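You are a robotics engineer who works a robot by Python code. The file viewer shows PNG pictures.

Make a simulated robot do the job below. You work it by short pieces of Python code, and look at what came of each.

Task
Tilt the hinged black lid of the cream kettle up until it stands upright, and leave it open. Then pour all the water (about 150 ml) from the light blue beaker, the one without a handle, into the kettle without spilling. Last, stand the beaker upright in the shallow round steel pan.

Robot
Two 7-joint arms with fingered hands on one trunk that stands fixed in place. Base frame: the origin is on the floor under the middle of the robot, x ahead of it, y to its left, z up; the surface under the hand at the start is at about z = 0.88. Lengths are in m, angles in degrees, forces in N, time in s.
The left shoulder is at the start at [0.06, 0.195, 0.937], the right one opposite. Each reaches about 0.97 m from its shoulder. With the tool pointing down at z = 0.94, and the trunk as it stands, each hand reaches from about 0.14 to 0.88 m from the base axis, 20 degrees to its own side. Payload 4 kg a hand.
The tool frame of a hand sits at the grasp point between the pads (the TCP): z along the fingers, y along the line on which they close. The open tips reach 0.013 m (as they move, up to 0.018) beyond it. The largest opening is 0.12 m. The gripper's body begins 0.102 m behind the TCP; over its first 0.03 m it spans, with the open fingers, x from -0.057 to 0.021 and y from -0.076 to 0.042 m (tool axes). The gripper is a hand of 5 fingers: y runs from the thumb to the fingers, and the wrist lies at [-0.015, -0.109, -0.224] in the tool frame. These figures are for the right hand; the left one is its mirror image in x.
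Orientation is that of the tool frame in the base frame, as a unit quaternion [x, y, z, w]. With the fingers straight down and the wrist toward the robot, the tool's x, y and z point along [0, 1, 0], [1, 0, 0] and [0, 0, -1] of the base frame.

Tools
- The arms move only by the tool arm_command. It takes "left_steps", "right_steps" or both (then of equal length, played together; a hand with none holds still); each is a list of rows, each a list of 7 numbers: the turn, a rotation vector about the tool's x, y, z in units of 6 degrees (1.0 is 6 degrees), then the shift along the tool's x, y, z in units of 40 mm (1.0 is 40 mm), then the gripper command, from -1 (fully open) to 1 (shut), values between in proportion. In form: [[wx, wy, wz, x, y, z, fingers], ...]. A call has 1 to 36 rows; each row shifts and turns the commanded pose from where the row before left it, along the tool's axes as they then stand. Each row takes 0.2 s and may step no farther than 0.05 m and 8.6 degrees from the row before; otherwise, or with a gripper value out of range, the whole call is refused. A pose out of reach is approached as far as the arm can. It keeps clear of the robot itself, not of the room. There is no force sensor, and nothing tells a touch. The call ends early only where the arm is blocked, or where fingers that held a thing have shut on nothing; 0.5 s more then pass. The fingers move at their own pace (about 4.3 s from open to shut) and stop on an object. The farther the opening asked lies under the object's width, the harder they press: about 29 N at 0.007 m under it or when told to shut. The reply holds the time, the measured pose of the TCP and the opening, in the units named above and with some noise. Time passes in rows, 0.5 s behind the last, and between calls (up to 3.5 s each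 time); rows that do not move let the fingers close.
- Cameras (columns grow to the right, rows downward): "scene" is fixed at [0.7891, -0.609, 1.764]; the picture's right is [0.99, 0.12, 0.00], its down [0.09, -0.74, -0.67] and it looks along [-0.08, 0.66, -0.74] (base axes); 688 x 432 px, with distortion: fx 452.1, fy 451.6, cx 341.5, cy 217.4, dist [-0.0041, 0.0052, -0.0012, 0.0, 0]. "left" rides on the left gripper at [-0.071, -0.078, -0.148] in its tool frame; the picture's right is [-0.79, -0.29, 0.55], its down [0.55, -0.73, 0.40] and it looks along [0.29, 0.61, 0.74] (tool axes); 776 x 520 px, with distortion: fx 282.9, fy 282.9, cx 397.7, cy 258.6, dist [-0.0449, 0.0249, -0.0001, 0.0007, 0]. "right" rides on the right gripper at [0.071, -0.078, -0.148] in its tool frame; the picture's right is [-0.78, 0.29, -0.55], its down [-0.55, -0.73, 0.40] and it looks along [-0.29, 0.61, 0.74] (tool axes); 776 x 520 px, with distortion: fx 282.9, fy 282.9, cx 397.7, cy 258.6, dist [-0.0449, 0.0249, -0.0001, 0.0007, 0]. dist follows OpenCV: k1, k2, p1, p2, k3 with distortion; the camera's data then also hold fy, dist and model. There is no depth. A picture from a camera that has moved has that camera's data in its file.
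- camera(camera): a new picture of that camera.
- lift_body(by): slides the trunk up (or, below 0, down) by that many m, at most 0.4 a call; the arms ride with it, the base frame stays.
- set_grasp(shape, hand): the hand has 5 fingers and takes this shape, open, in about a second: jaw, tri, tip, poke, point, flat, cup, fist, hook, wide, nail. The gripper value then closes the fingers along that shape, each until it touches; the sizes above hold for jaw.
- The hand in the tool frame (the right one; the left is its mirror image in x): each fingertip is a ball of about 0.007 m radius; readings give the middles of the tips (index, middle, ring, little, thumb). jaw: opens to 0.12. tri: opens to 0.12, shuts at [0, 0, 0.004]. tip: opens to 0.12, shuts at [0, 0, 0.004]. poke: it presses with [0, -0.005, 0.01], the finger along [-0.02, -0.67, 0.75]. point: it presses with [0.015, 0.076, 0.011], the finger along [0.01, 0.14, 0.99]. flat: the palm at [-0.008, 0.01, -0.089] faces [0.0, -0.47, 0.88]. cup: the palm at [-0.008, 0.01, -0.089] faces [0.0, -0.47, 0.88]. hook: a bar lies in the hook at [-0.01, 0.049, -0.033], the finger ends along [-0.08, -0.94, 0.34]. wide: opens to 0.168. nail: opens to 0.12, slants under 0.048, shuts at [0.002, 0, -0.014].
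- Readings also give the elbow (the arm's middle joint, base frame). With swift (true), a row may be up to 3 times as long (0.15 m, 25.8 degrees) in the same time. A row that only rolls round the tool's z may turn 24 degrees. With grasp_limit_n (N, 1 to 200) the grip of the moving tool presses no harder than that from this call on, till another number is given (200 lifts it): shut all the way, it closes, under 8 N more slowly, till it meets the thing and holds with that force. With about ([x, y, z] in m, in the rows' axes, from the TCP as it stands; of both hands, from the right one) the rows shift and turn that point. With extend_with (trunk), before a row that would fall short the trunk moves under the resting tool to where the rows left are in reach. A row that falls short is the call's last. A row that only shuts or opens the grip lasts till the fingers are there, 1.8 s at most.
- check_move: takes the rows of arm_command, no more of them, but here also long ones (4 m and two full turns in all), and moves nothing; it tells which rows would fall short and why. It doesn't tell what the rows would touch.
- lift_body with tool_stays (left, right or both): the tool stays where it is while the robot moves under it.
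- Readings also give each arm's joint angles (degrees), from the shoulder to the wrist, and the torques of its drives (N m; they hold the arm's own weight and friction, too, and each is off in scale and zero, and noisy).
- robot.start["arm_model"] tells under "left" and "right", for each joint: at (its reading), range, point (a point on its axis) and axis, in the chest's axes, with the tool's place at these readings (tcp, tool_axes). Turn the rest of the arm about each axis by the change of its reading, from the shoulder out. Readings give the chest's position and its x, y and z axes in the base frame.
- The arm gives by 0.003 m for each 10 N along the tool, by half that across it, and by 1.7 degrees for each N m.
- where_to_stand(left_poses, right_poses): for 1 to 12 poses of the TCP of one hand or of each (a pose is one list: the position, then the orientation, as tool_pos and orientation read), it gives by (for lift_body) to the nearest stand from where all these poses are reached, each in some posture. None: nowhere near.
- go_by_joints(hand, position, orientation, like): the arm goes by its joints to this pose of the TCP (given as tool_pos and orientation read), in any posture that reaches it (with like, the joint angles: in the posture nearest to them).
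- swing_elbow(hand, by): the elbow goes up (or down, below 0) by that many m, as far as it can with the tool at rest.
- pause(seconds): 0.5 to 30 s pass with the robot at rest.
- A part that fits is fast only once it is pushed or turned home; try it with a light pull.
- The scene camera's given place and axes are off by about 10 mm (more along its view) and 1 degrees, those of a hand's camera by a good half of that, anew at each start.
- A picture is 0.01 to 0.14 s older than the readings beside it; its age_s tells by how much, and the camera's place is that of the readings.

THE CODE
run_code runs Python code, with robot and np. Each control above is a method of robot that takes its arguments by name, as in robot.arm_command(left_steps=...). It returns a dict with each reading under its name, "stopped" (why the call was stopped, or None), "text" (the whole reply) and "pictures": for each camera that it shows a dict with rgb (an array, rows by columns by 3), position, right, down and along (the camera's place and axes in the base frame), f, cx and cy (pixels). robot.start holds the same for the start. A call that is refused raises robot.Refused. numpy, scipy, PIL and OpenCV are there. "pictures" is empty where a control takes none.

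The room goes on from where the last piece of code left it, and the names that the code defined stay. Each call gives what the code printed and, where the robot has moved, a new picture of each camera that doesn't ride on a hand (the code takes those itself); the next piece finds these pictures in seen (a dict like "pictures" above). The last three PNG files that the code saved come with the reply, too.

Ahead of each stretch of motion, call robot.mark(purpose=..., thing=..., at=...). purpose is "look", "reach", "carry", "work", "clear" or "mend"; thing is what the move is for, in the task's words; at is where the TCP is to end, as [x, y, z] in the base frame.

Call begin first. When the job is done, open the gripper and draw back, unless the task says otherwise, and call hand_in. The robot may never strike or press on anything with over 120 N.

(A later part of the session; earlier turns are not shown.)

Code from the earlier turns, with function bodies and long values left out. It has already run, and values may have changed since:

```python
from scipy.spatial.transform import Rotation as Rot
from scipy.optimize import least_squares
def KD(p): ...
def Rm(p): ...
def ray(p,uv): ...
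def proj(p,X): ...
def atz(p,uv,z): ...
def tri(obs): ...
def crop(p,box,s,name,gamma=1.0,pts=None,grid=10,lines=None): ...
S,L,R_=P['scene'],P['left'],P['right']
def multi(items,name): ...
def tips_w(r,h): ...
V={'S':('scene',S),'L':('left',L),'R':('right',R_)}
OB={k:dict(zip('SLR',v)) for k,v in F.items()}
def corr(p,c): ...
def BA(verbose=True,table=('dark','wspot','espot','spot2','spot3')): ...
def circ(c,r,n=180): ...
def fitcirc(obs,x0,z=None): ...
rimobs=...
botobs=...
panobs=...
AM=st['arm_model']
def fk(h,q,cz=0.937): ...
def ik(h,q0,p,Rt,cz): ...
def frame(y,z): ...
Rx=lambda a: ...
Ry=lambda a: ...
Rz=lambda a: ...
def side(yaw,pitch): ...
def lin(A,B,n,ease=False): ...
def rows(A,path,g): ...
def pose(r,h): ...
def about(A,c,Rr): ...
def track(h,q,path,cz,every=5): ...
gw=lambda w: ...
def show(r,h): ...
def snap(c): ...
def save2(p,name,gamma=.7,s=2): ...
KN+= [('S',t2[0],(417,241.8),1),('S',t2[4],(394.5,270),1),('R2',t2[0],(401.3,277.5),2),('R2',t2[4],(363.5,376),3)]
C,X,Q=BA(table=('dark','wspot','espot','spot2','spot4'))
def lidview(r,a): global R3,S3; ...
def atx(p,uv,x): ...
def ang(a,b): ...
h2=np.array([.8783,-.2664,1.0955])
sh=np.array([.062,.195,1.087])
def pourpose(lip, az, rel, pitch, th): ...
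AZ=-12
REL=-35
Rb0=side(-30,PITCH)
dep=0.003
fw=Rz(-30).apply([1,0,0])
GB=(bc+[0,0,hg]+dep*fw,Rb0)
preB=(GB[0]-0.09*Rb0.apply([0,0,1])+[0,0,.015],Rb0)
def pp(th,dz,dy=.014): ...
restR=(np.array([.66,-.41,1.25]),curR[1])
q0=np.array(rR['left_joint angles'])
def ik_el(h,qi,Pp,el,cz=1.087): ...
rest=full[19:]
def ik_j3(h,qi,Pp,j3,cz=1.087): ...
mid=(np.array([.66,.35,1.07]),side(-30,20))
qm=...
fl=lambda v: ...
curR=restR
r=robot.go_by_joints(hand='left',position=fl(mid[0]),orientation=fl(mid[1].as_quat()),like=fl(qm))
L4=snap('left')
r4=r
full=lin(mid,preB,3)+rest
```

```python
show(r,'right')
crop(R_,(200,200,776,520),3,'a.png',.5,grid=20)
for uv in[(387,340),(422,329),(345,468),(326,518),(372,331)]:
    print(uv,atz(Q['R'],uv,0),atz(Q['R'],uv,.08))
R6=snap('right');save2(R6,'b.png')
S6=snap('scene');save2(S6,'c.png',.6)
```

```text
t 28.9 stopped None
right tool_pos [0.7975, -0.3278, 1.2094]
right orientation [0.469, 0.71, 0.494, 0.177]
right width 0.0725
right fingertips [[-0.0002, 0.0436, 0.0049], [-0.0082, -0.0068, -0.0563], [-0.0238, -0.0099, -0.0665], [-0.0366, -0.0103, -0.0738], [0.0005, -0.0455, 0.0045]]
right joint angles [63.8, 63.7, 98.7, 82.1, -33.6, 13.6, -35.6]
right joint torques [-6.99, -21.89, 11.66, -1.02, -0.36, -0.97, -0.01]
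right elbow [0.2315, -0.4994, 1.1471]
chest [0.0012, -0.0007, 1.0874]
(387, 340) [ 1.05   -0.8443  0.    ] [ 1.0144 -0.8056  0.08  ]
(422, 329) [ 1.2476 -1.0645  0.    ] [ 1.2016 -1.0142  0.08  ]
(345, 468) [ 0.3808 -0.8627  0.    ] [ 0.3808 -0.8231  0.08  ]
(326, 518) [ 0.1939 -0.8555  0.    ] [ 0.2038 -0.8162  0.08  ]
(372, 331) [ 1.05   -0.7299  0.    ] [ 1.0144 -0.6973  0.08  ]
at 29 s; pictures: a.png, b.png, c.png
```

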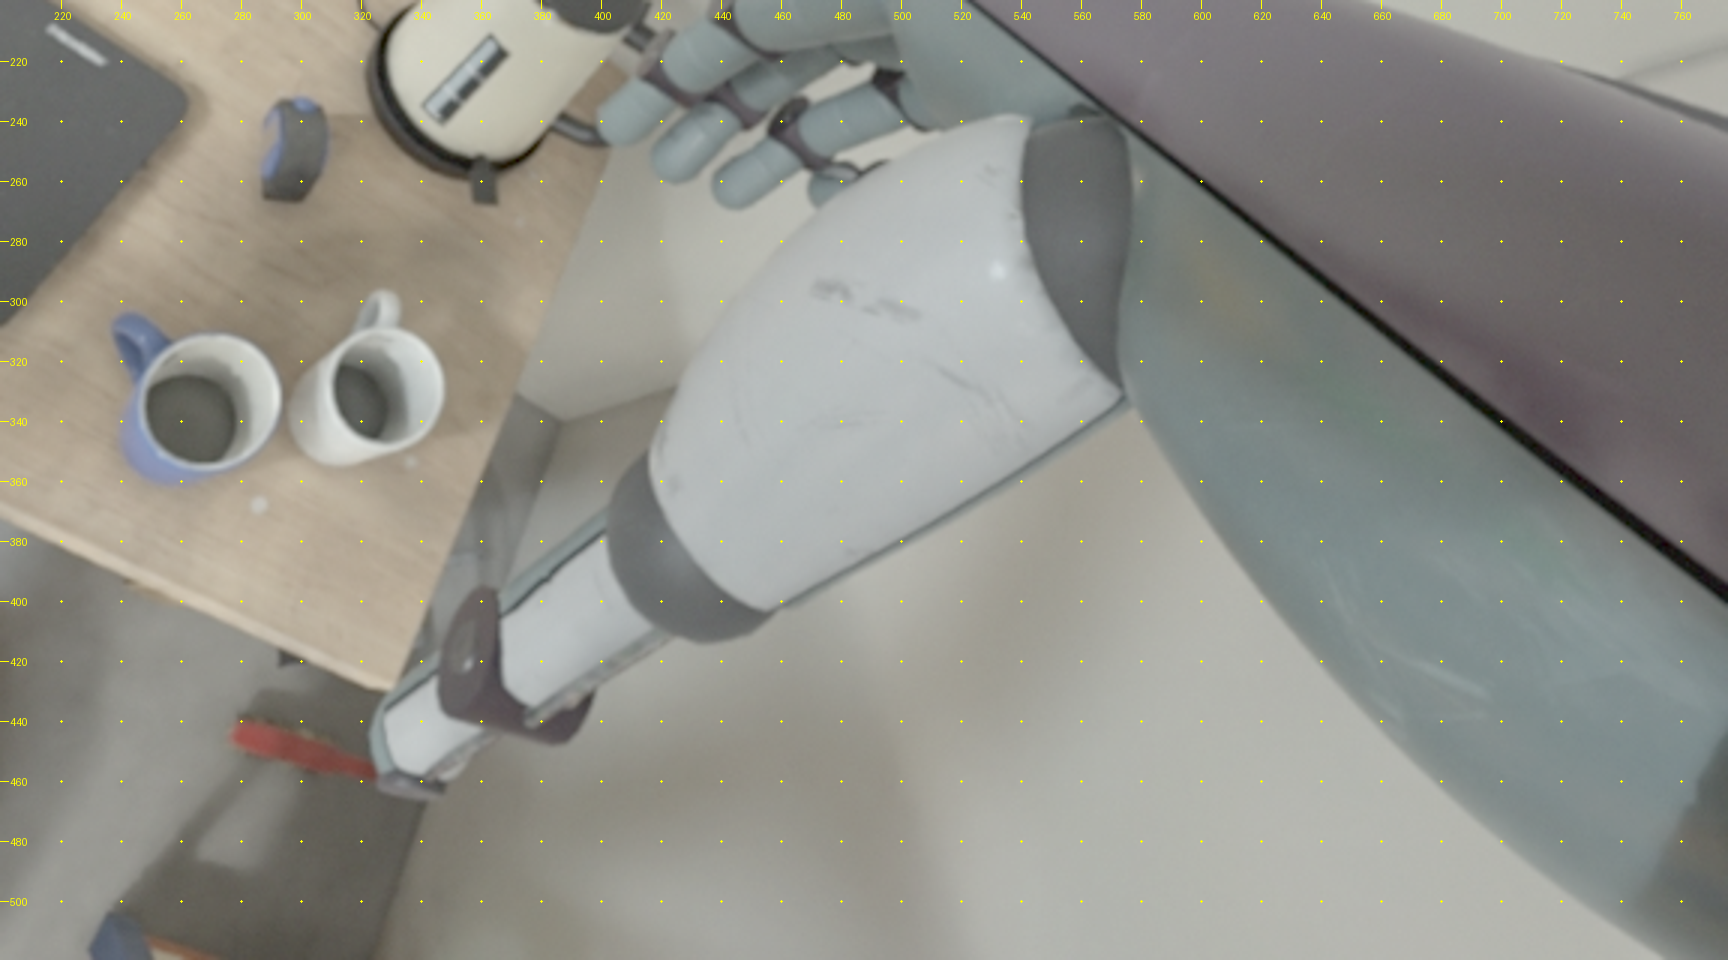

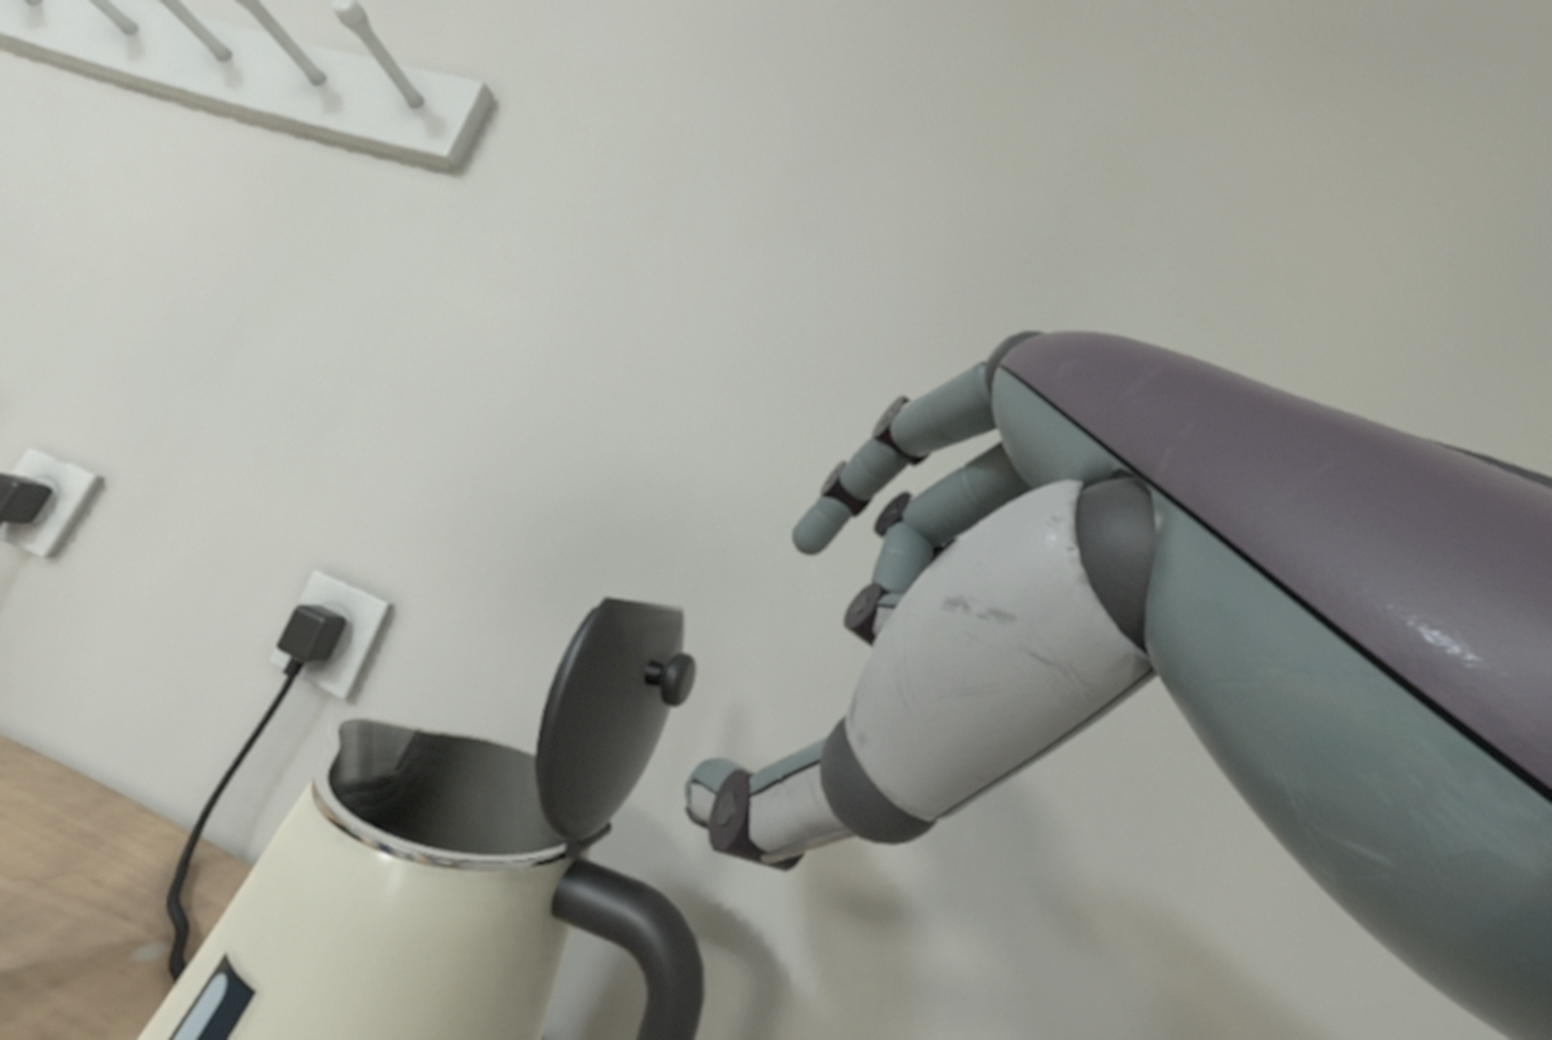

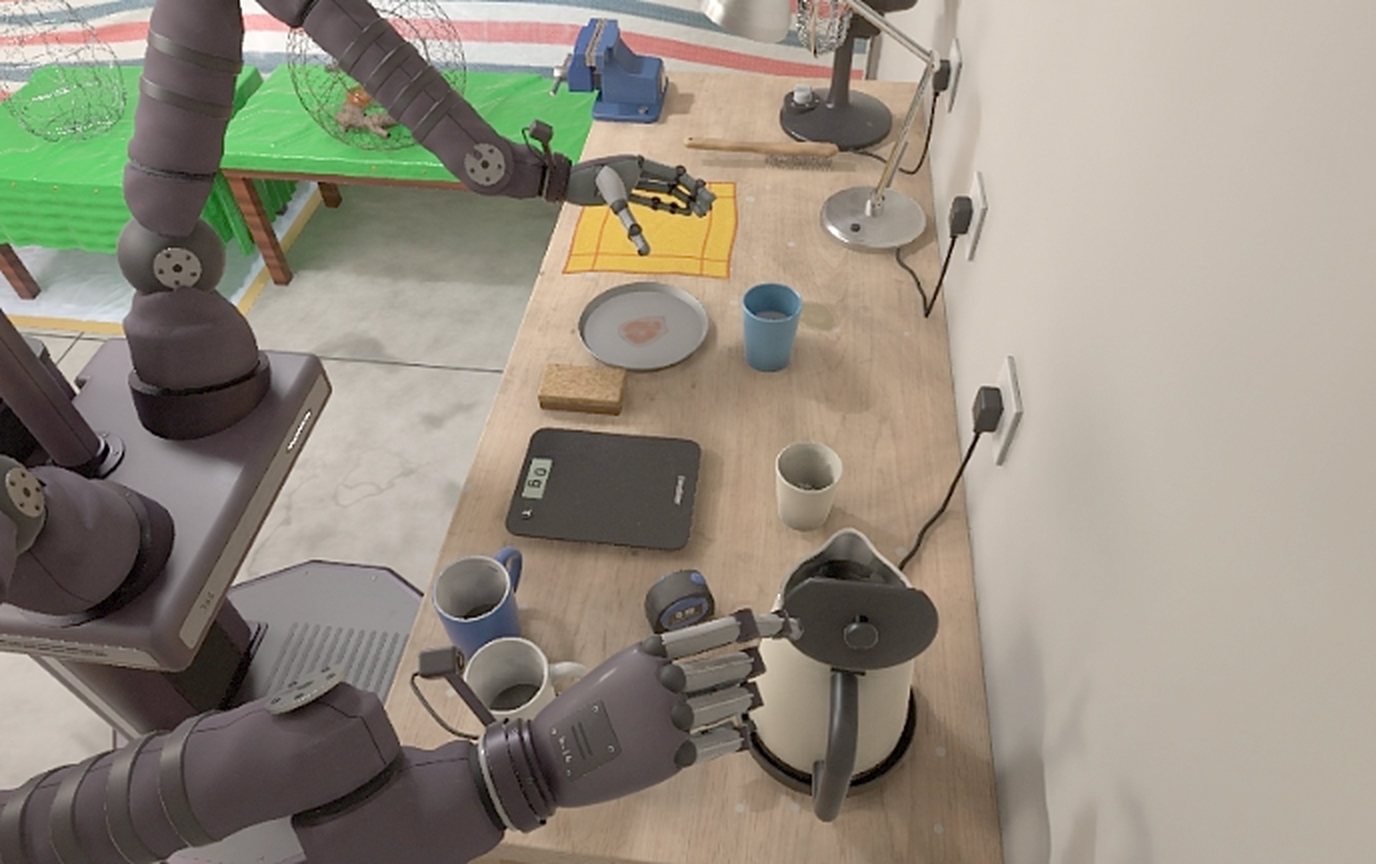

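```python
curR=pose(r,'right')
V['L4']=('left',L4);Q['L4']=corr(L4,C['left'])
q=Q['L4']
multi([(L4,(380,290,480,390),8,.7,None,10,[proj(q,circ([.7928,.3112,.9834],.0398)),proj(q,circ([.793,.312,.884],.0318))]),(L4,(590,315,710,405),6,.7,proj(q,[X['sock1'],X['sock2'],X['sock3']]))],'a.png')
crop(L4,(60,320,420,520),4,'b.png',.7,proj(q,[X['dark']]),20,[proj(q,circ([.6132,.3488,.8951],.0942))])
```

```text
at 29 s; pictures: a.png, b.png
```

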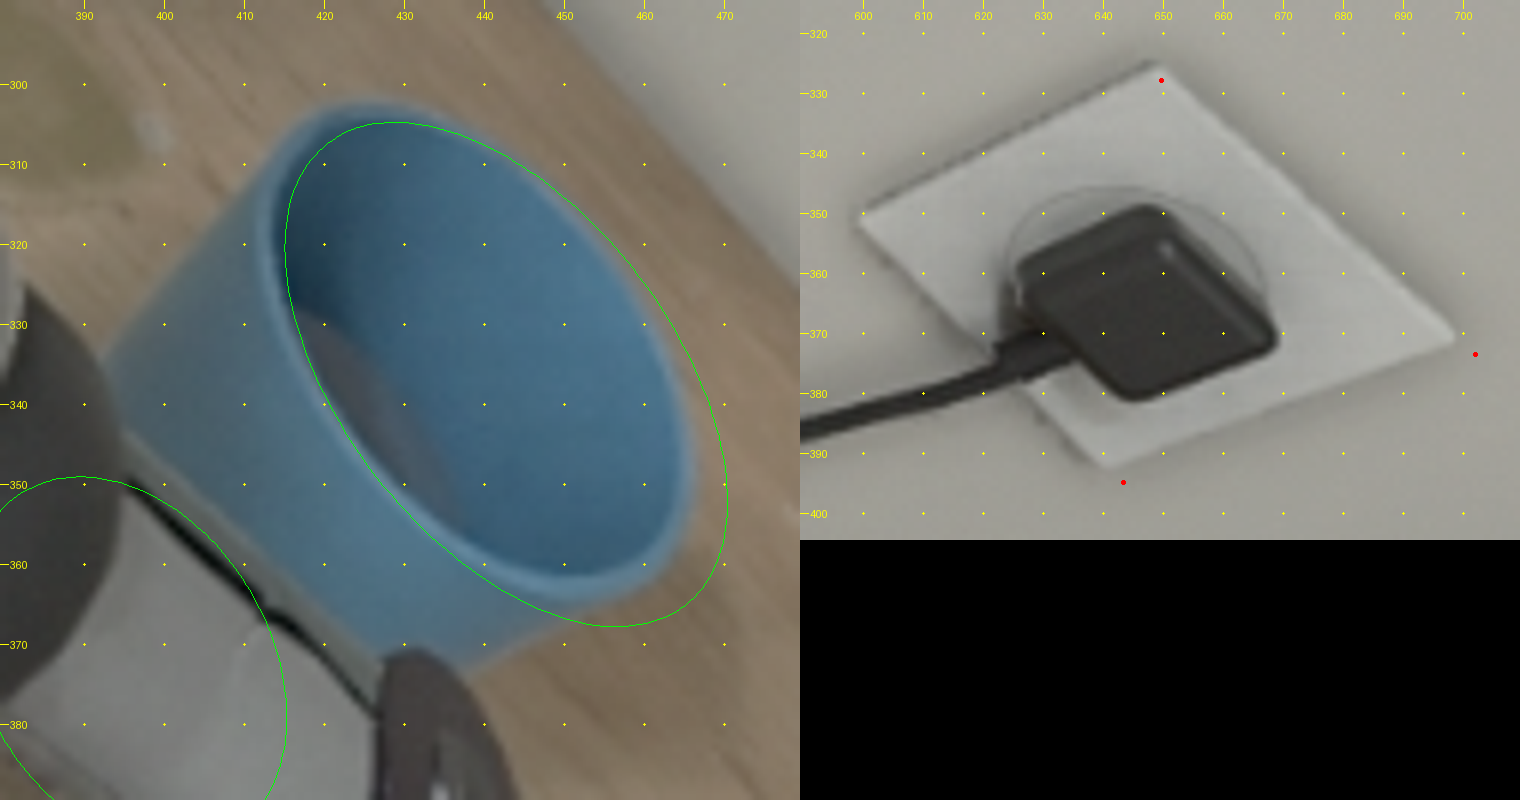

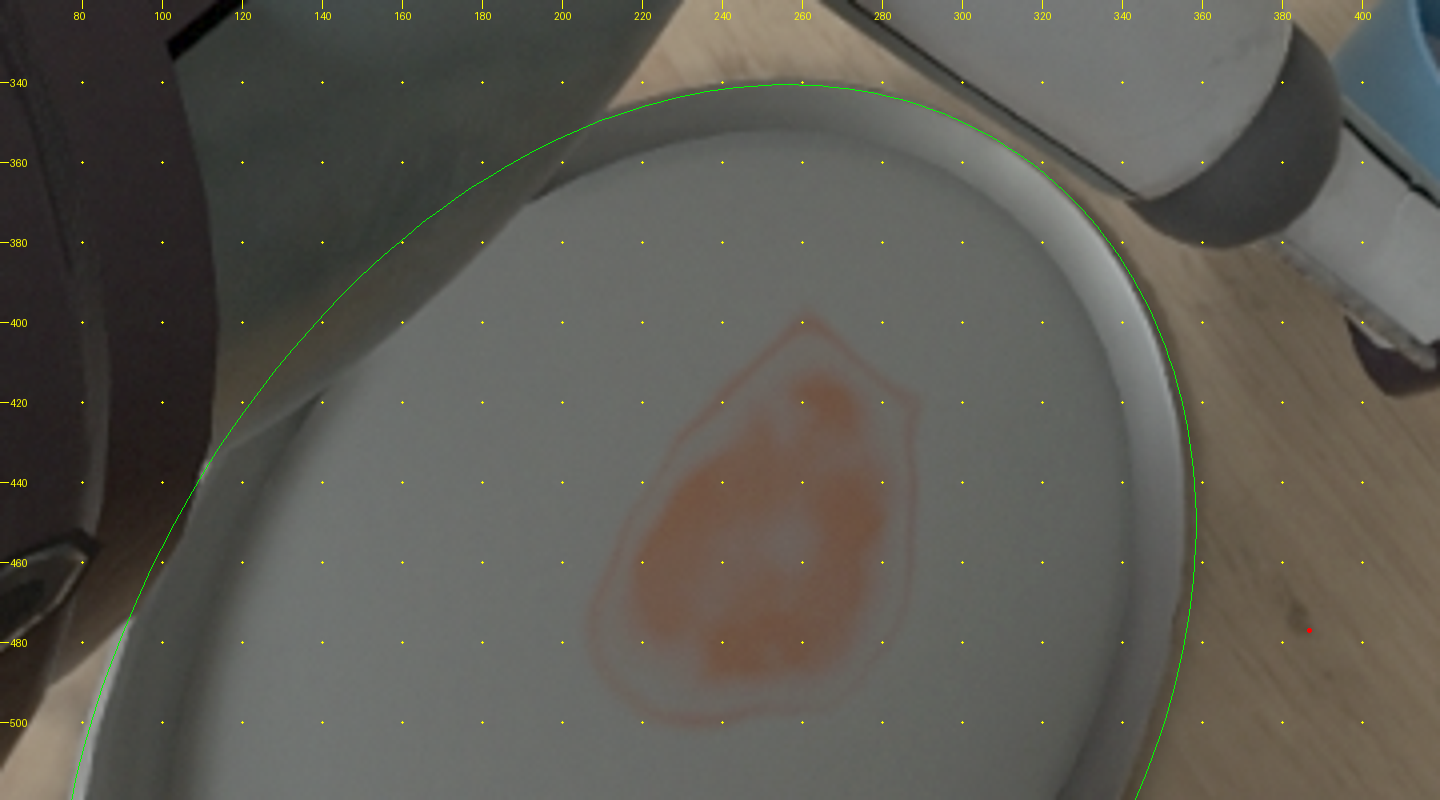

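```python
OB['sock1']['L4']=(649.7,326.5);OB['sock2']['L4']=(698.5,371.3);OB['sock3']['L4']=(641,392.5);OB['dark']['L4']=(384.2,474)
t4=tips_w(r4,'left');print(proj(Q['S'],t4))
KN+=[('S',t4[4],(321.5,123.5),1.5)]
C,X,Q=BA(False,table=('dark','wspot','espot','spot2','spot4'))
for c in C: print(c,np.degrees(C[c][:3]),C[c][3:])
for n in('sock1','sock2','dark','knob','spout'): print(n,X[n],{v:np.round(proj(Q[v],X[n])[0]-uv,1).tolist() for v,uv in OB[n].items()})
rimobs['L4']=[(425,302),(411.5,317),(466.5,347),(451,364.5),(450,315),(422,346)]
panobs['L4']=[(255,339.5),(356,445),(320,363),(350,490),(76,515),(88,478)]
print(*fitcirc(rimobs,[.8,.3,1,.04]));print(*fitcirc(botobs,[.8,.3,.885,.03],0.885));print(*fitcirc(panobs,[.63,.3,.9,.09]))
print('stain',tri([(Q['L4'],(261.5,398.5)),(Q['S'],(331.8,157.7))]))
```

```text
[[354.006   98.1371]
 [351.8069 102.6975]
 [348.7761 105.6289]
 [342.6178 105.0856]
 [321.3402 124.3289]]
scene [-0.7158 -0.1746  0.4317] [ 0.0013  0.0054 -0.0032]
left [-0.5489 -0.1499 -0.0032] [-0.0013  0.0102 -0.0011]
right [-0.3056  0.0767 -0.8784] [0.0022 0.0032 0.0081]
sock1 [1.0435 0.1109 1.0994] {'S': [-0.5, 0.3], 'L': [0.4, -0.2], 'R': [-0.0, -1.1], 'R2': [0.4, 0.2], 'L4': [-0.5, 0.2]}
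sock2 [1.044  0.0297 1.0997] {'S': [0.3, 0.5], 'L': [-0.1, 0.2], 'R': [0.0, -1.1], 'R2': [-0.5, -0.4], 'L4': [0.4, -0.0]}
dark [0.6967 0.2459 0.8801] {'S': [0.1, 0.2], 'L': [-0.2, 0.2], 'R': [-0.2, 0.1], 'L4': [0.2, -0.0]}
knob [ 0.8801 -0.1899  1.1175] {'S': [-0.2, 0.5], 'L': [-0.0, -0.0], 'R2': [0.2, -0.1]}
spout [ 0.8806 -0.1214  1.0915] {'S': [0.2, -0.4], 'L': [0.3, 0.8], 'R': [0.2, -0.1], 'R2': [0.1, 0.2]}
[0.7937 0.3146 0.9798 0.0401] [-0.3 -0.8  0.6 -0.9 -0.8  1.3  0.3 -1.4 -0.1  0.3  0.3  0.6  0.4 -0.1
  0.8  0.3 -0.5 -0.4 -0.3  0.8]
[0.7928 0.3131 0.885  0.0328] [ 1.  -2.9  0.  -0.6 -0.  -1.   0.1  0.6  0.9 -0.5  1.3  1.1 -0. ]
[0.6125 0.3505 0.8924 0.0944] [-0.1 -0.3  0.2 -0.2  0.1 -1.1  1.3  0.6  0.6  0.  -0.7 -0.2 -0.8 -0.
  0.4 -0. ]
stain (array([0.6385, 0.3799, 0.8823]), [array([ 0.6, -1. ]), array([-0.3,  0.2])])
at 29 s; pictures: none, as the robot has not moved
```

```python
bc=np.array([.7937,.3146,.880]);Hb=.100;hg=.063
GB=(bc+[0,0,hg]+dep*fw,Rb0)
def bez(pts,R0,R1,n,rend=1.0):
    out=[];rv=(R0.inv()*R1).as_rotvec()
    ts=np.linspace(0,1,400);from scipy.special import comb
    k=len(pts)-1;cur_=sum(comb(k,i)*(ts**i*(1-ts)**(k-i))[:,None]*np.array(pts[i]) for i in range(k+1))
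    Ls=np.r_[0,np.cumsum(np.linalg.norm(np.diff(cur_,axis=0),axis=1))];Ls/=Ls[-1]
    for i in range(1,n+1):
        s=i/n;s=s*s*(3-2*s)
        out.append((np.array([np.interp(s,Ls,cur_[:,j]) for j in range(3)]),R0*Rot.from_rotvec(rv*min(1,s/rend))))
    return out
zb=Rb0.apply([0,0,1])
p=bez([mid[0],GB[0]-.14*zb+[0,0,.01],GB[0]-.08*zb,GB[0]],mid[1],Rb0,14,.7)
for a in p[3:]:
    T=a[0]+a[1].apply(np.array(r4['left_fingertips']));print(a[0],np.round(np.linalg.norm(T[:,:2]-bc[:2],axis=1)-.047,3),T[:,2].min().round(3))
robot.mark(purpose='reach',thing='light blue beaker',at=fl(GB[0]))
r=robot.arm_command(left_steps=rows(mid,p,list(np.full(10,-1.))+[gw(.115),gw(.11),gw(.105),gw(.1)]),grasp_limit_n=18);show(r,'left');cur=GB
L5=snap('left');S5=snap('scene');q=corr(L5,C['left'])
crop(L5,(200,120,600,520),3,'a.png',.7,None,20,[proj(q,circ(bc+[0,0,.1],.04)),proj(q,circ(bc,.032))])
crop(S5,(270,100,440,220),7,'b.png',.7,proj(Q['S'],tips_w(r,'left')))
```

```text
[0.6725 0.361  1.0318] [0.083 0.088 0.098 0.119 0.106] 0.997
[0.6817 0.363  1.0146] [0.08  0.084 0.094 0.114 0.096] 0.979
[0.6944 0.362  0.9974] [0.072 0.076 0.085 0.104 0.084] 0.962
[0.7103 0.3576 0.9823] [0.061 0.064 0.073 0.091 0.068] 0.946
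[0.7277 0.3504 0.9702] [0.048 0.05  0.059 0.076 0.053] 0.934
[0.7452 0.3418 0.9611] [0.036 0.038 0.045 0.06  0.039] 0.924
[0.7614 0.333  0.9544] [0.027 0.028 0.034 0.047 0.028] 0.917
[0.7755 0.3251 0.9494] [0.022 0.022 0.026 0.037 0.022] 0.912
[0.7865 0.3187 0.9459] [0.021 0.02  0.022 0.03  0.02 ] 0.909
[0.7937 0.3146 0.9437] [0.021 0.019 0.021 0.027 0.02 ] 0.907
[0.7963 0.3131 0.943 ] [0.021 0.019 0.021 0.026 0.02 ] 0.906
t 32.3 stopped None
left tool_pos [0.7961, 0.3118, 0.9422]
left orientation [0.204, 0.763, -0.158, 0.593]
left width 0.1022
left fingertips [[-0.006, 0.056, 0.0055], [0.0109, 0.0576, 0.005], [0.0267, 0.0578, -0.0003], [0.0427, 0.0599, -0.0147], [-0.0004, -0.0544, 0.0053]]
left joint angles [31.4, 46.8, 26.5, 99.3, 2.2, -45.2, 40.8]
left joint torques [-7.99, -16.46, 5.75, -3.42, -0.85, -1.18, -0.17]
left elbow [0.3059, 0.3921, 1.2463]
chest [0.0031, -0.0006, 1.0871]
at 32 s; pictures: scene, a.png, b.png
```

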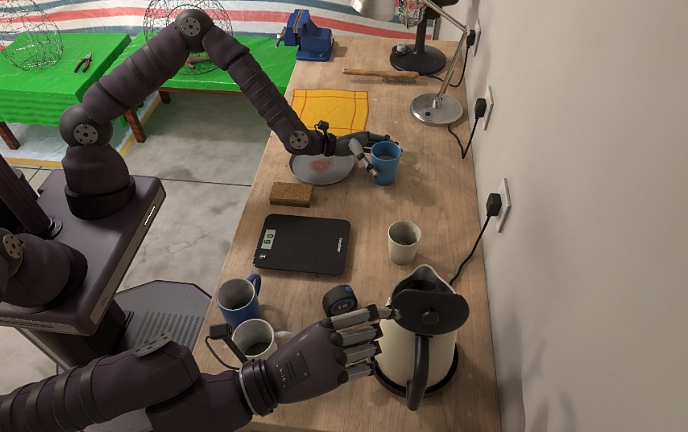

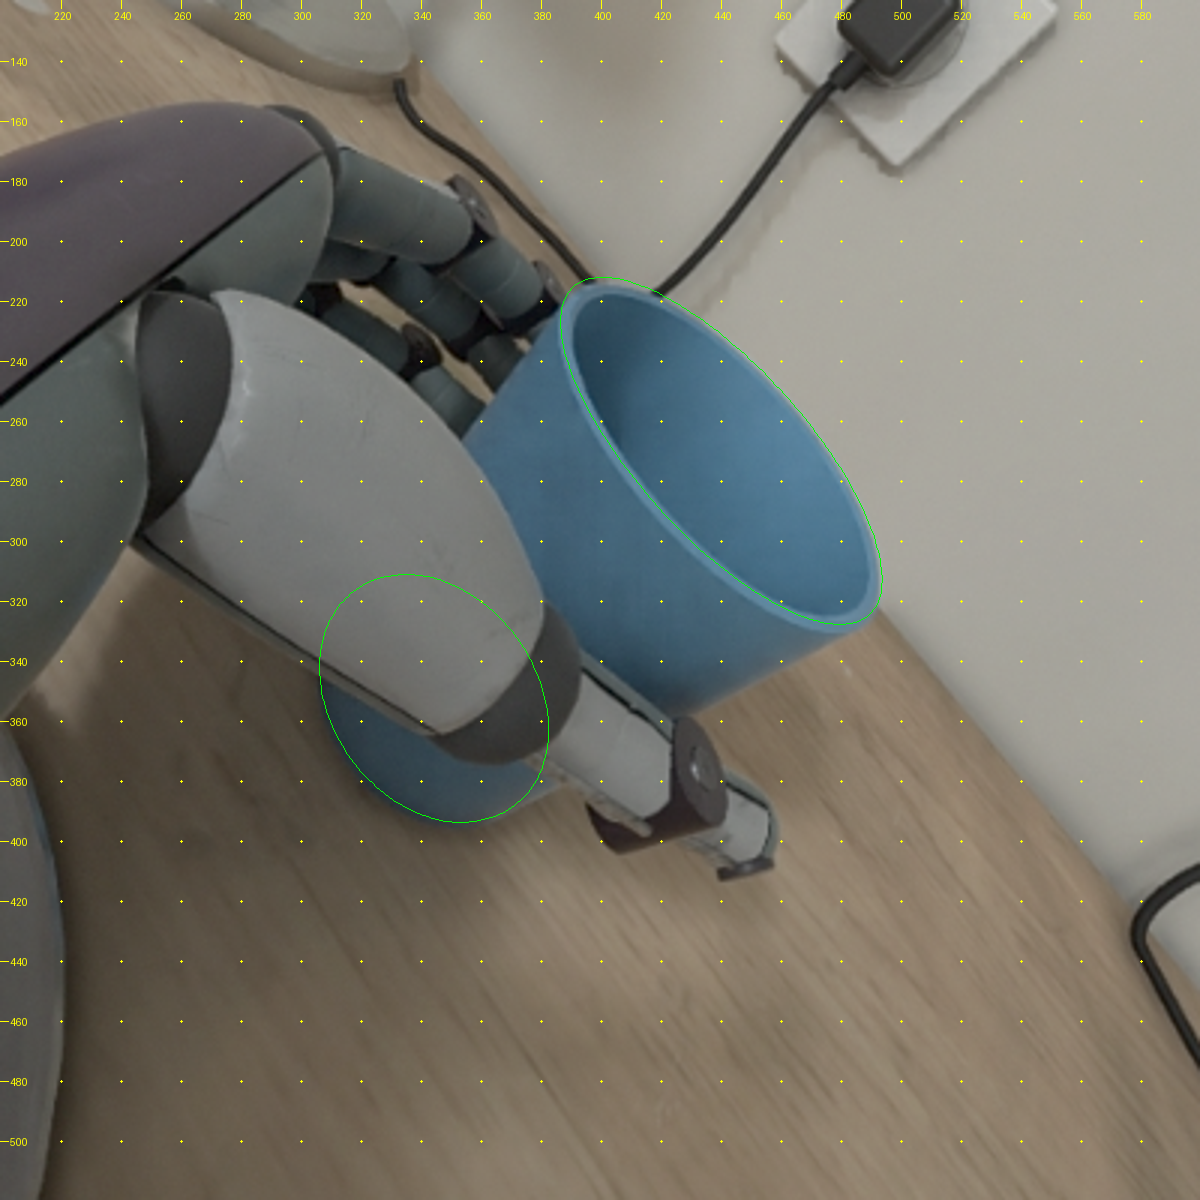

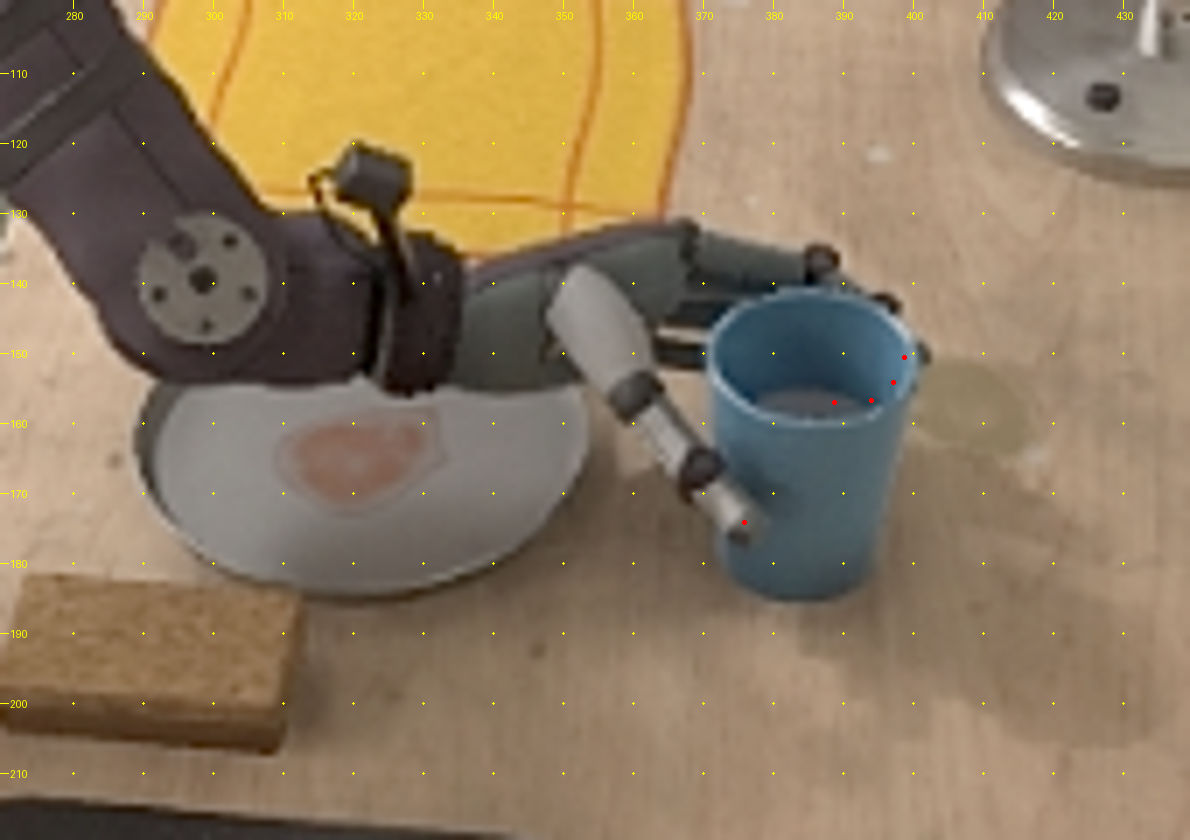

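```python
r=robot.arm_command(left_steps=rows(cur,[cur,cur],1),grasp_limit_n=18);show(r,'left')
L6=snap('left');S5=snap('scene');q=corr(L6,C['left']);r6=r
crop(L6,(200,120,600,520),3,'a.png',.7,None,20,[proj(q,circ(bc+[0,0,.1],.04)),proj(q,circ(bc,.032))])
crop(S5,(270,100,440,220),7,'b.png',.7,proj(Q['S'],tips_w(r,'left')),10,[proj(Q['S'],circ(bc+[0,0,.1],.04)),proj(Q['S'],circ(bc,.032))])
```

```text
t 34.3 stopped None
left tool_pos [0.7961, 0.3115, 0.9424]
left orientation [0.204, 0.763, -0.157, 0.593]
left width 0.0645
left fingertips [[-0.0053, 0.0409, 0.005], [0.0109, 0.0402, 0.0033], [0.0281, 0.0392, -0.0001], [0.0418, 0.0375, -0.0154], [-0.0012, -0.0399, 0.0033]]
left joint angles [31.3, 46.7, 26.5, 99.3, 2.2, -45.2, 40.8]
left joint torques [-7.17, -16.09, 5.43, -3.68, -0.93, -1.32, 0.03]
left elbow [0.3059, 0.3921, 1.2463]
chest [0.0031, -0.0007, 1.0871]
at 34 s; pictures: scene, a.png, b.png
```

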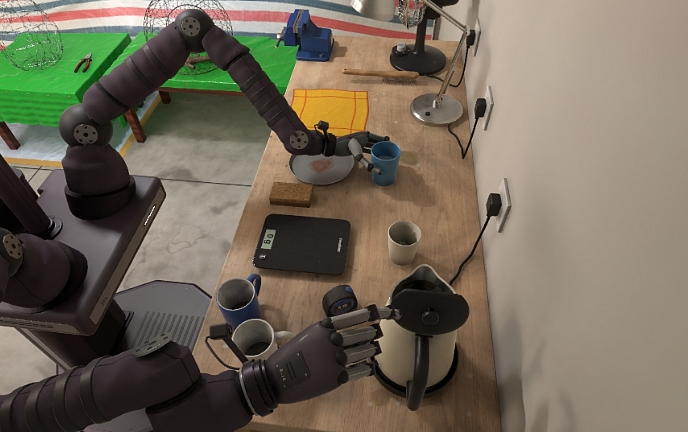

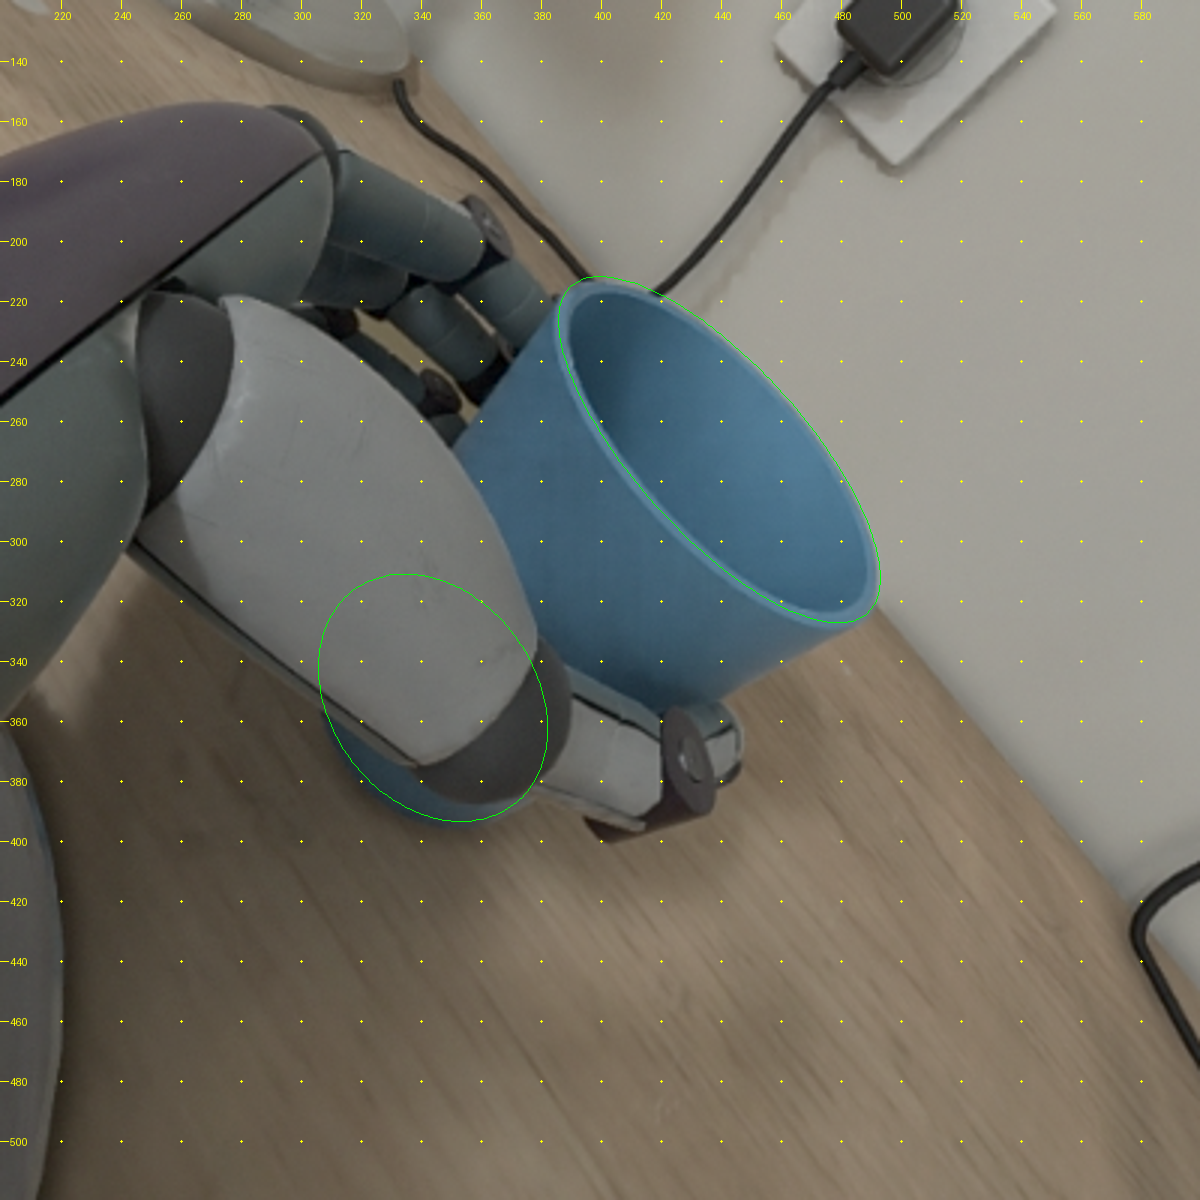

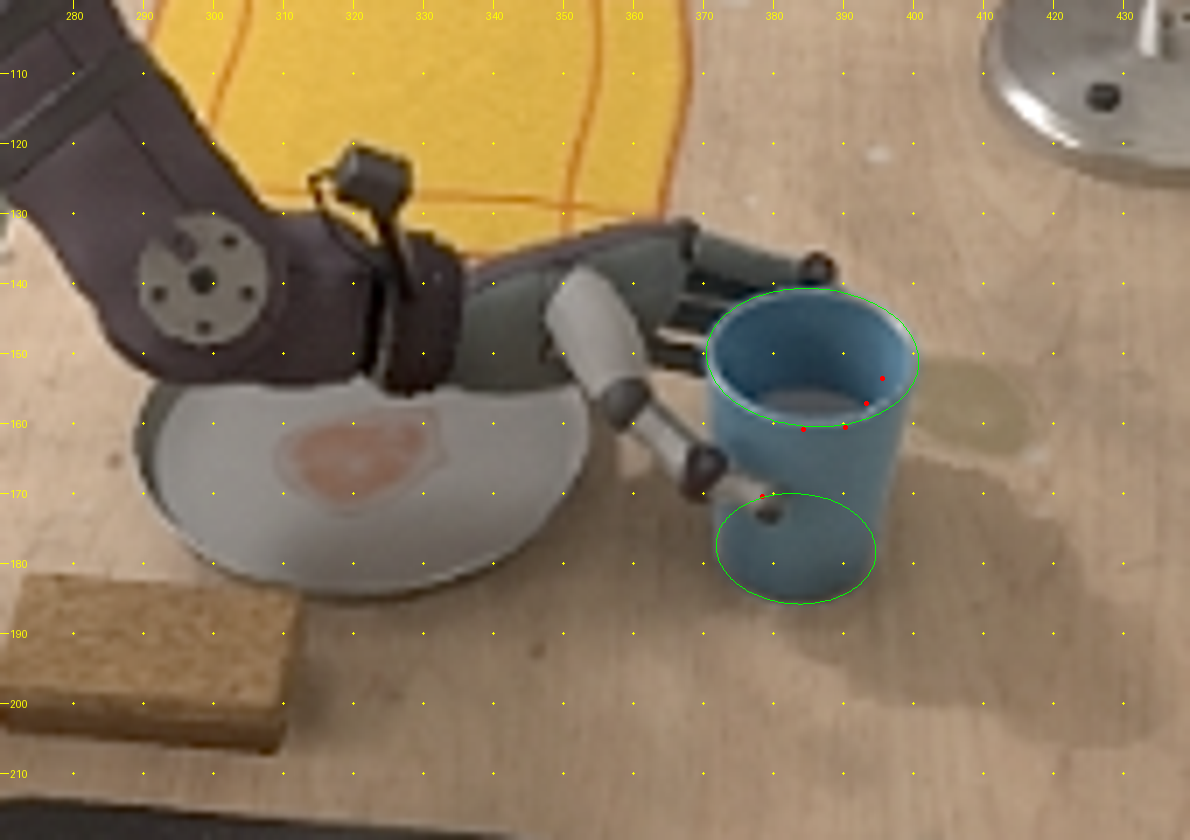

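```python
Pm=pose(r6,'left')
b_off=Pm[1].inv().apply(bc-Pm[0])   # beaker bottom centre in tool
Rtb=Rb0.inv()*Rz(-30-REL)          # beaker frame in tool (lip = -y)
kc=np.array([.8787,-.2045,1.0925])
def PP(th,dy,dz):
    Rb=Rz(AZ)*Rx(th); lip=kc+Rz(AZ).apply([0,dy,dz]); bot=lip+Rb.apply([0,.04,-Hb]); Rt=Rb*Rtb.inv()
    return (bot-Rt.apply(b_off),Rt)
def bring(Pp,h,n=60): return Pp[0]+Pp[1].apply(b_off+Rtb.apply(circ([0,0,h],.032+.008*h/Hb,n)))
DZ=lambda t:np.interp(t,[0,30,40,50,60,70,80,90,100,120],[.125,.10,.082,.063,.047,.035,.027,.022,.02,.02])
DY=lambda t:np.interp(t,[0,30,50,120],[.08,.03,.016,.016])
# obstacle clouds
t_=np.linspace(0,2*np.pi,120);rr=.061+.021*np.exp(-((t_-np.pi/2)/.35)**2)
K_=np.vstack([np.c_[kc[0]+rr*np.cos(t_),kc[1]+rr*np.sin(t_),np.full(120,kc[2])]]+[circ([kc[0],kc[1],z],.061+(1.093-z)*.1,60) for z in np.arange(.92,1.09,.01)])
ll=np.vstack([circ([0,.062,-.005],r_,40) for r_ in(.02,.04,.06)]);ll[:,1]=np.minimum(ll[:,1],.104);LID=h2+Rx(81).apply(ll)
seg=lambda a,b:np.linspace(a,b,8)
thumb=np.vstack([seg([0,-.04,.003],[0,-.055,-.02]),seg([0,-.055,-.02],[0,-.055,-.06]),seg([0,-.055,-.06],[0,-.03,-.11])])
RH=curR[0]+curR[1].apply(np.vstack([seg([0,-.045,0],[0,-.05,-.1]),seg([0,.045,0],[0,.03,-.1]),[[.071,-.078,-.148]],[[.06,-.09,-.17]]]))
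from scipy.spatial.distance import cdist
for th in(0,15,30,40,50,60,70,80,90,100,110,118):
    Pp=PP(th,DY(th),DZ(th));B=np.vstack([bring(Pp,h) for h in np.linspace(0,Hb,21)]);T=Pp[0]+Pp[1].apply(thumb);cam=Pp[0]+Pp[1].apply([[-.071,-.078,-.148]]);w=Pp[0]+Pp[1].apply([[.015,-.109,-.224]])
    print(th,Pp[0].round(3),'beak-ket %.3f beak-lid %.3f thumb %.3f cam-ket %.3f cam-RH %.3f wrist-RH %.3f reach %.3f'%(cdist(B,K_).min(),cdist(B,LID).min(),cdist(T,K_).min()-.011,cdist(cam,K_).min(),cdist(cam,RH).min(),cdist(w,RH).min(),np.linalg.norm(w-sh)))
P0=PP(0,.08,.125);P30=PP(30,DY(30),DZ(30))
N=32
carry=bez([GB[0],GB[0]+[0,0,.2],np.array([.86,.1,1.2]),P30[0]],Rb0,P0[1],N)
axis=Rz(AZ).apply([1,0,0])
tilt=np.interp(np.arange(1,N+1),[0,21,23,30,32],[0,0,4,27.5,30])
carry=[(a,Rot.from_rotvec(axis*np.radians(t))*b) for (a,b),t in zip(carry,tilt)]
WC=circ([.849,.049,.967],.036)
for Pp in carry[1::2]:
    B=np.vstack([bring(Pp,h) for h in np.linspace(0,Hb,11)]);print(Pp[0].round(3),cdist(B,K_).min().round(3),cdist(B,WC).min().round(3))
print(robot.check_move(left_steps=rows(cur,carry[1::2]+[PP(t,DY(t),DZ(t)) for t in range(35,121,5)],1))['text'])
```

```text
0 [ 0.905 -0.09   1.18 ] beak-ket 0.027 beak-lid 0.119 thumb 0.076 cam-ket 0.231 cam-RH 0.282 wrist-RH 0.347 reach 0.657
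15 [ 0.901 -0.107  1.178] beak-ket 0.021 beak-lid 0.094 thumb 0.066 cam-ket 0.217 cam-RH 0.242 wrist-RH 0.324 reach 0.662
30 [ 0.897 -0.126  1.178] beak-ket 0.020 beak-lid 0.069 thumb 0.060 cam-ket 0.202 cam-RH 0.202 wrist-RH 0.293 reach 0.669
40 [ 0.896 -0.131  1.17 ] beak-ket 0.018 beak-lid 0.065 thumb 0.046 cam-ket 0.184 cam-RH 0.184 wrist-RH 0.279 reach 0.670
50 [ 0.895 -0.138  1.16 ] beak-ket 0.015 beak-lid 0.061 thumb 0.032 cam-ket 0.165 cam-RH 0.169 wrist-RH 0.262 reach 0.672
60 [ 0.895 -0.139  1.153] beak-ket 0.016 beak-lid 0.063 thumb 0.022 cam-ket 0.148 cam-RH 0.151 wrist-RH 0.252 reach 0.673
70 [ 0.894 -0.142  1.149] beak-ket 0.017 beak-lid 0.063 thumb 0.015 cam-ket 0.134 cam-RH 0.136 wrist-RH 0.241 reach 0.675
80 [ 0.893 -0.147  1.149] beak-ket 0.021 beak-lid 0.060 thumb 0.013 cam-ket 0.124 cam-RH 0.126 wrist-RH 0.229 reach 0.677
90 [ 0.892 -0.152  1.152] beak-ket 0.027 beak-lid 0.053 thumb 0.014 cam-ket 0.116 cam-RH 0.119 wrist-RH 0.217 reach 0.681
100 [ 0.89  -0.159  1.155] beak-ket 0.033 beak-lid 0.041 thumb 0.018 cam-ket 0.110 cam-RH 0.116 wrist-RH 0.205 reach 0.684
110 [ 0.889 -0.167  1.16 ] beak-ket 0.039 beak-lid 0.029 thumb 0.023 cam-ket 0.106 cam-RH 0.116 wrist-RH 0.193 reach 0.688
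118 [ 0.887 -0.174  1.163] beak-ket 0.043 beak-lid 0.023 thumb 0.027 cam-ket 0.103 cam-RH 0.118 wrist-RH 0.185 reach 0.690
[0.796 0.313 0.949] 0.413 0.197
[0.797 0.312 0.968] 0.413 0.198
[0.798 0.308 0.996] 0.405 0.196
[0.801 0.297 1.031] 0.39 0.187
[0.807 0.275 1.068] 0.368 0.17
[0.816 0.243 1.104] 0.337 0.151
[0.827 0.201 1.132] 0.296 0.136
[0.839 0.153 1.154] 0.249 0.131
[0.851 0.103 1.168] 0.199 0.139
[0.863 0.053 1.177] 0.149 0.148
[0.873 0.006 1.182] 0.105 0.152
[ 0.881 -0.037  1.183] 0.069 0.157
[ 0.888 -0.073  1.182] 0.043 0.166
[ 0.893 -0.101  1.18 ] 0.027 0.177
[ 0.896 -0.119  1.179] 0.021 0.185
[ 0.897 -0.126  1.178] 0.02 0.188
every row is in reach
left fingertips at the last pose, as now bent (base frame): [[0.91, -0.2, 1.186], [0.909, -0.187, 1.197], [0.904, -0.174, 1.208], [0.89, -0.166, 1.22], [0.871, -0.155, 1.133]]
at 34 s; pictures: scene
```

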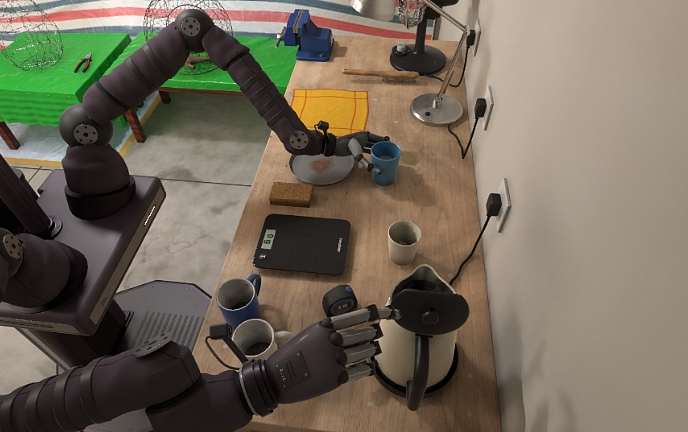

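```python
robot.mark(purpose='carry',thing='light blue beaker',at=fl(P30[0]))
r=robot.arm_command(left_steps=rows(cur,carry,1));show(r,'left');cur=carry[-1];print(cur[0],cur[1].as_quat())
def pourview(r):
    global L7,R7,S7
    L7=snap('left');R7=snap('right');S7=snap('scene');Pp=pose(r,'left')
    ql=corr(L7,C['left']);qr=corr(R7,C['right'])
    ov=lambda q:[proj(q,bring(Pp,Hb)),proj(q,bring(Pp,0)),proj(q,circ(kc,.055))]
    crop(L7,(200,80,776,520),2,'a.png',.7,None,0,ov(ql))
    crop(R7,(40,220,400,520),3,'b.png',.7,None,0,ov(qr))
    crop(S7,(340,190,500,350),6,'c.png',.7,None,0,ov(Q['S']))
pourview(r)
```

```text
t 41.9 stopped None
left tool_pos [0.8975, -0.1261, 1.1775]
left orientation [0.458, 0.73, -0.036, 0.506]
left width 0.0637
left fingertips [[-0.0053, 0.0409, 0.005], [0.0116, 0.0394, 0.005], [0.0265, 0.0396, -0.0005], [0.0417, 0.036, -0.0149], [0.0011, -0.0395, 0.0044]]
left joint angles [-23.0, 60.0, 9.0, 41.5, 79.8, -27.9, -51.8]
left joint torques [-9.16, -20.15, 2.79, -6.56, -0.44, 0.64, 0.01]
left elbow [0.357, 0.121, 1.2667]
chest [0.0022, -0.0026, 1.0867]
[ 0.8974 -0.1258  1.1785] [ 0.4597  0.7298 -0.0373  0.5047]
at 42 s; pictures: scene, a.png, b.png, c.png
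```

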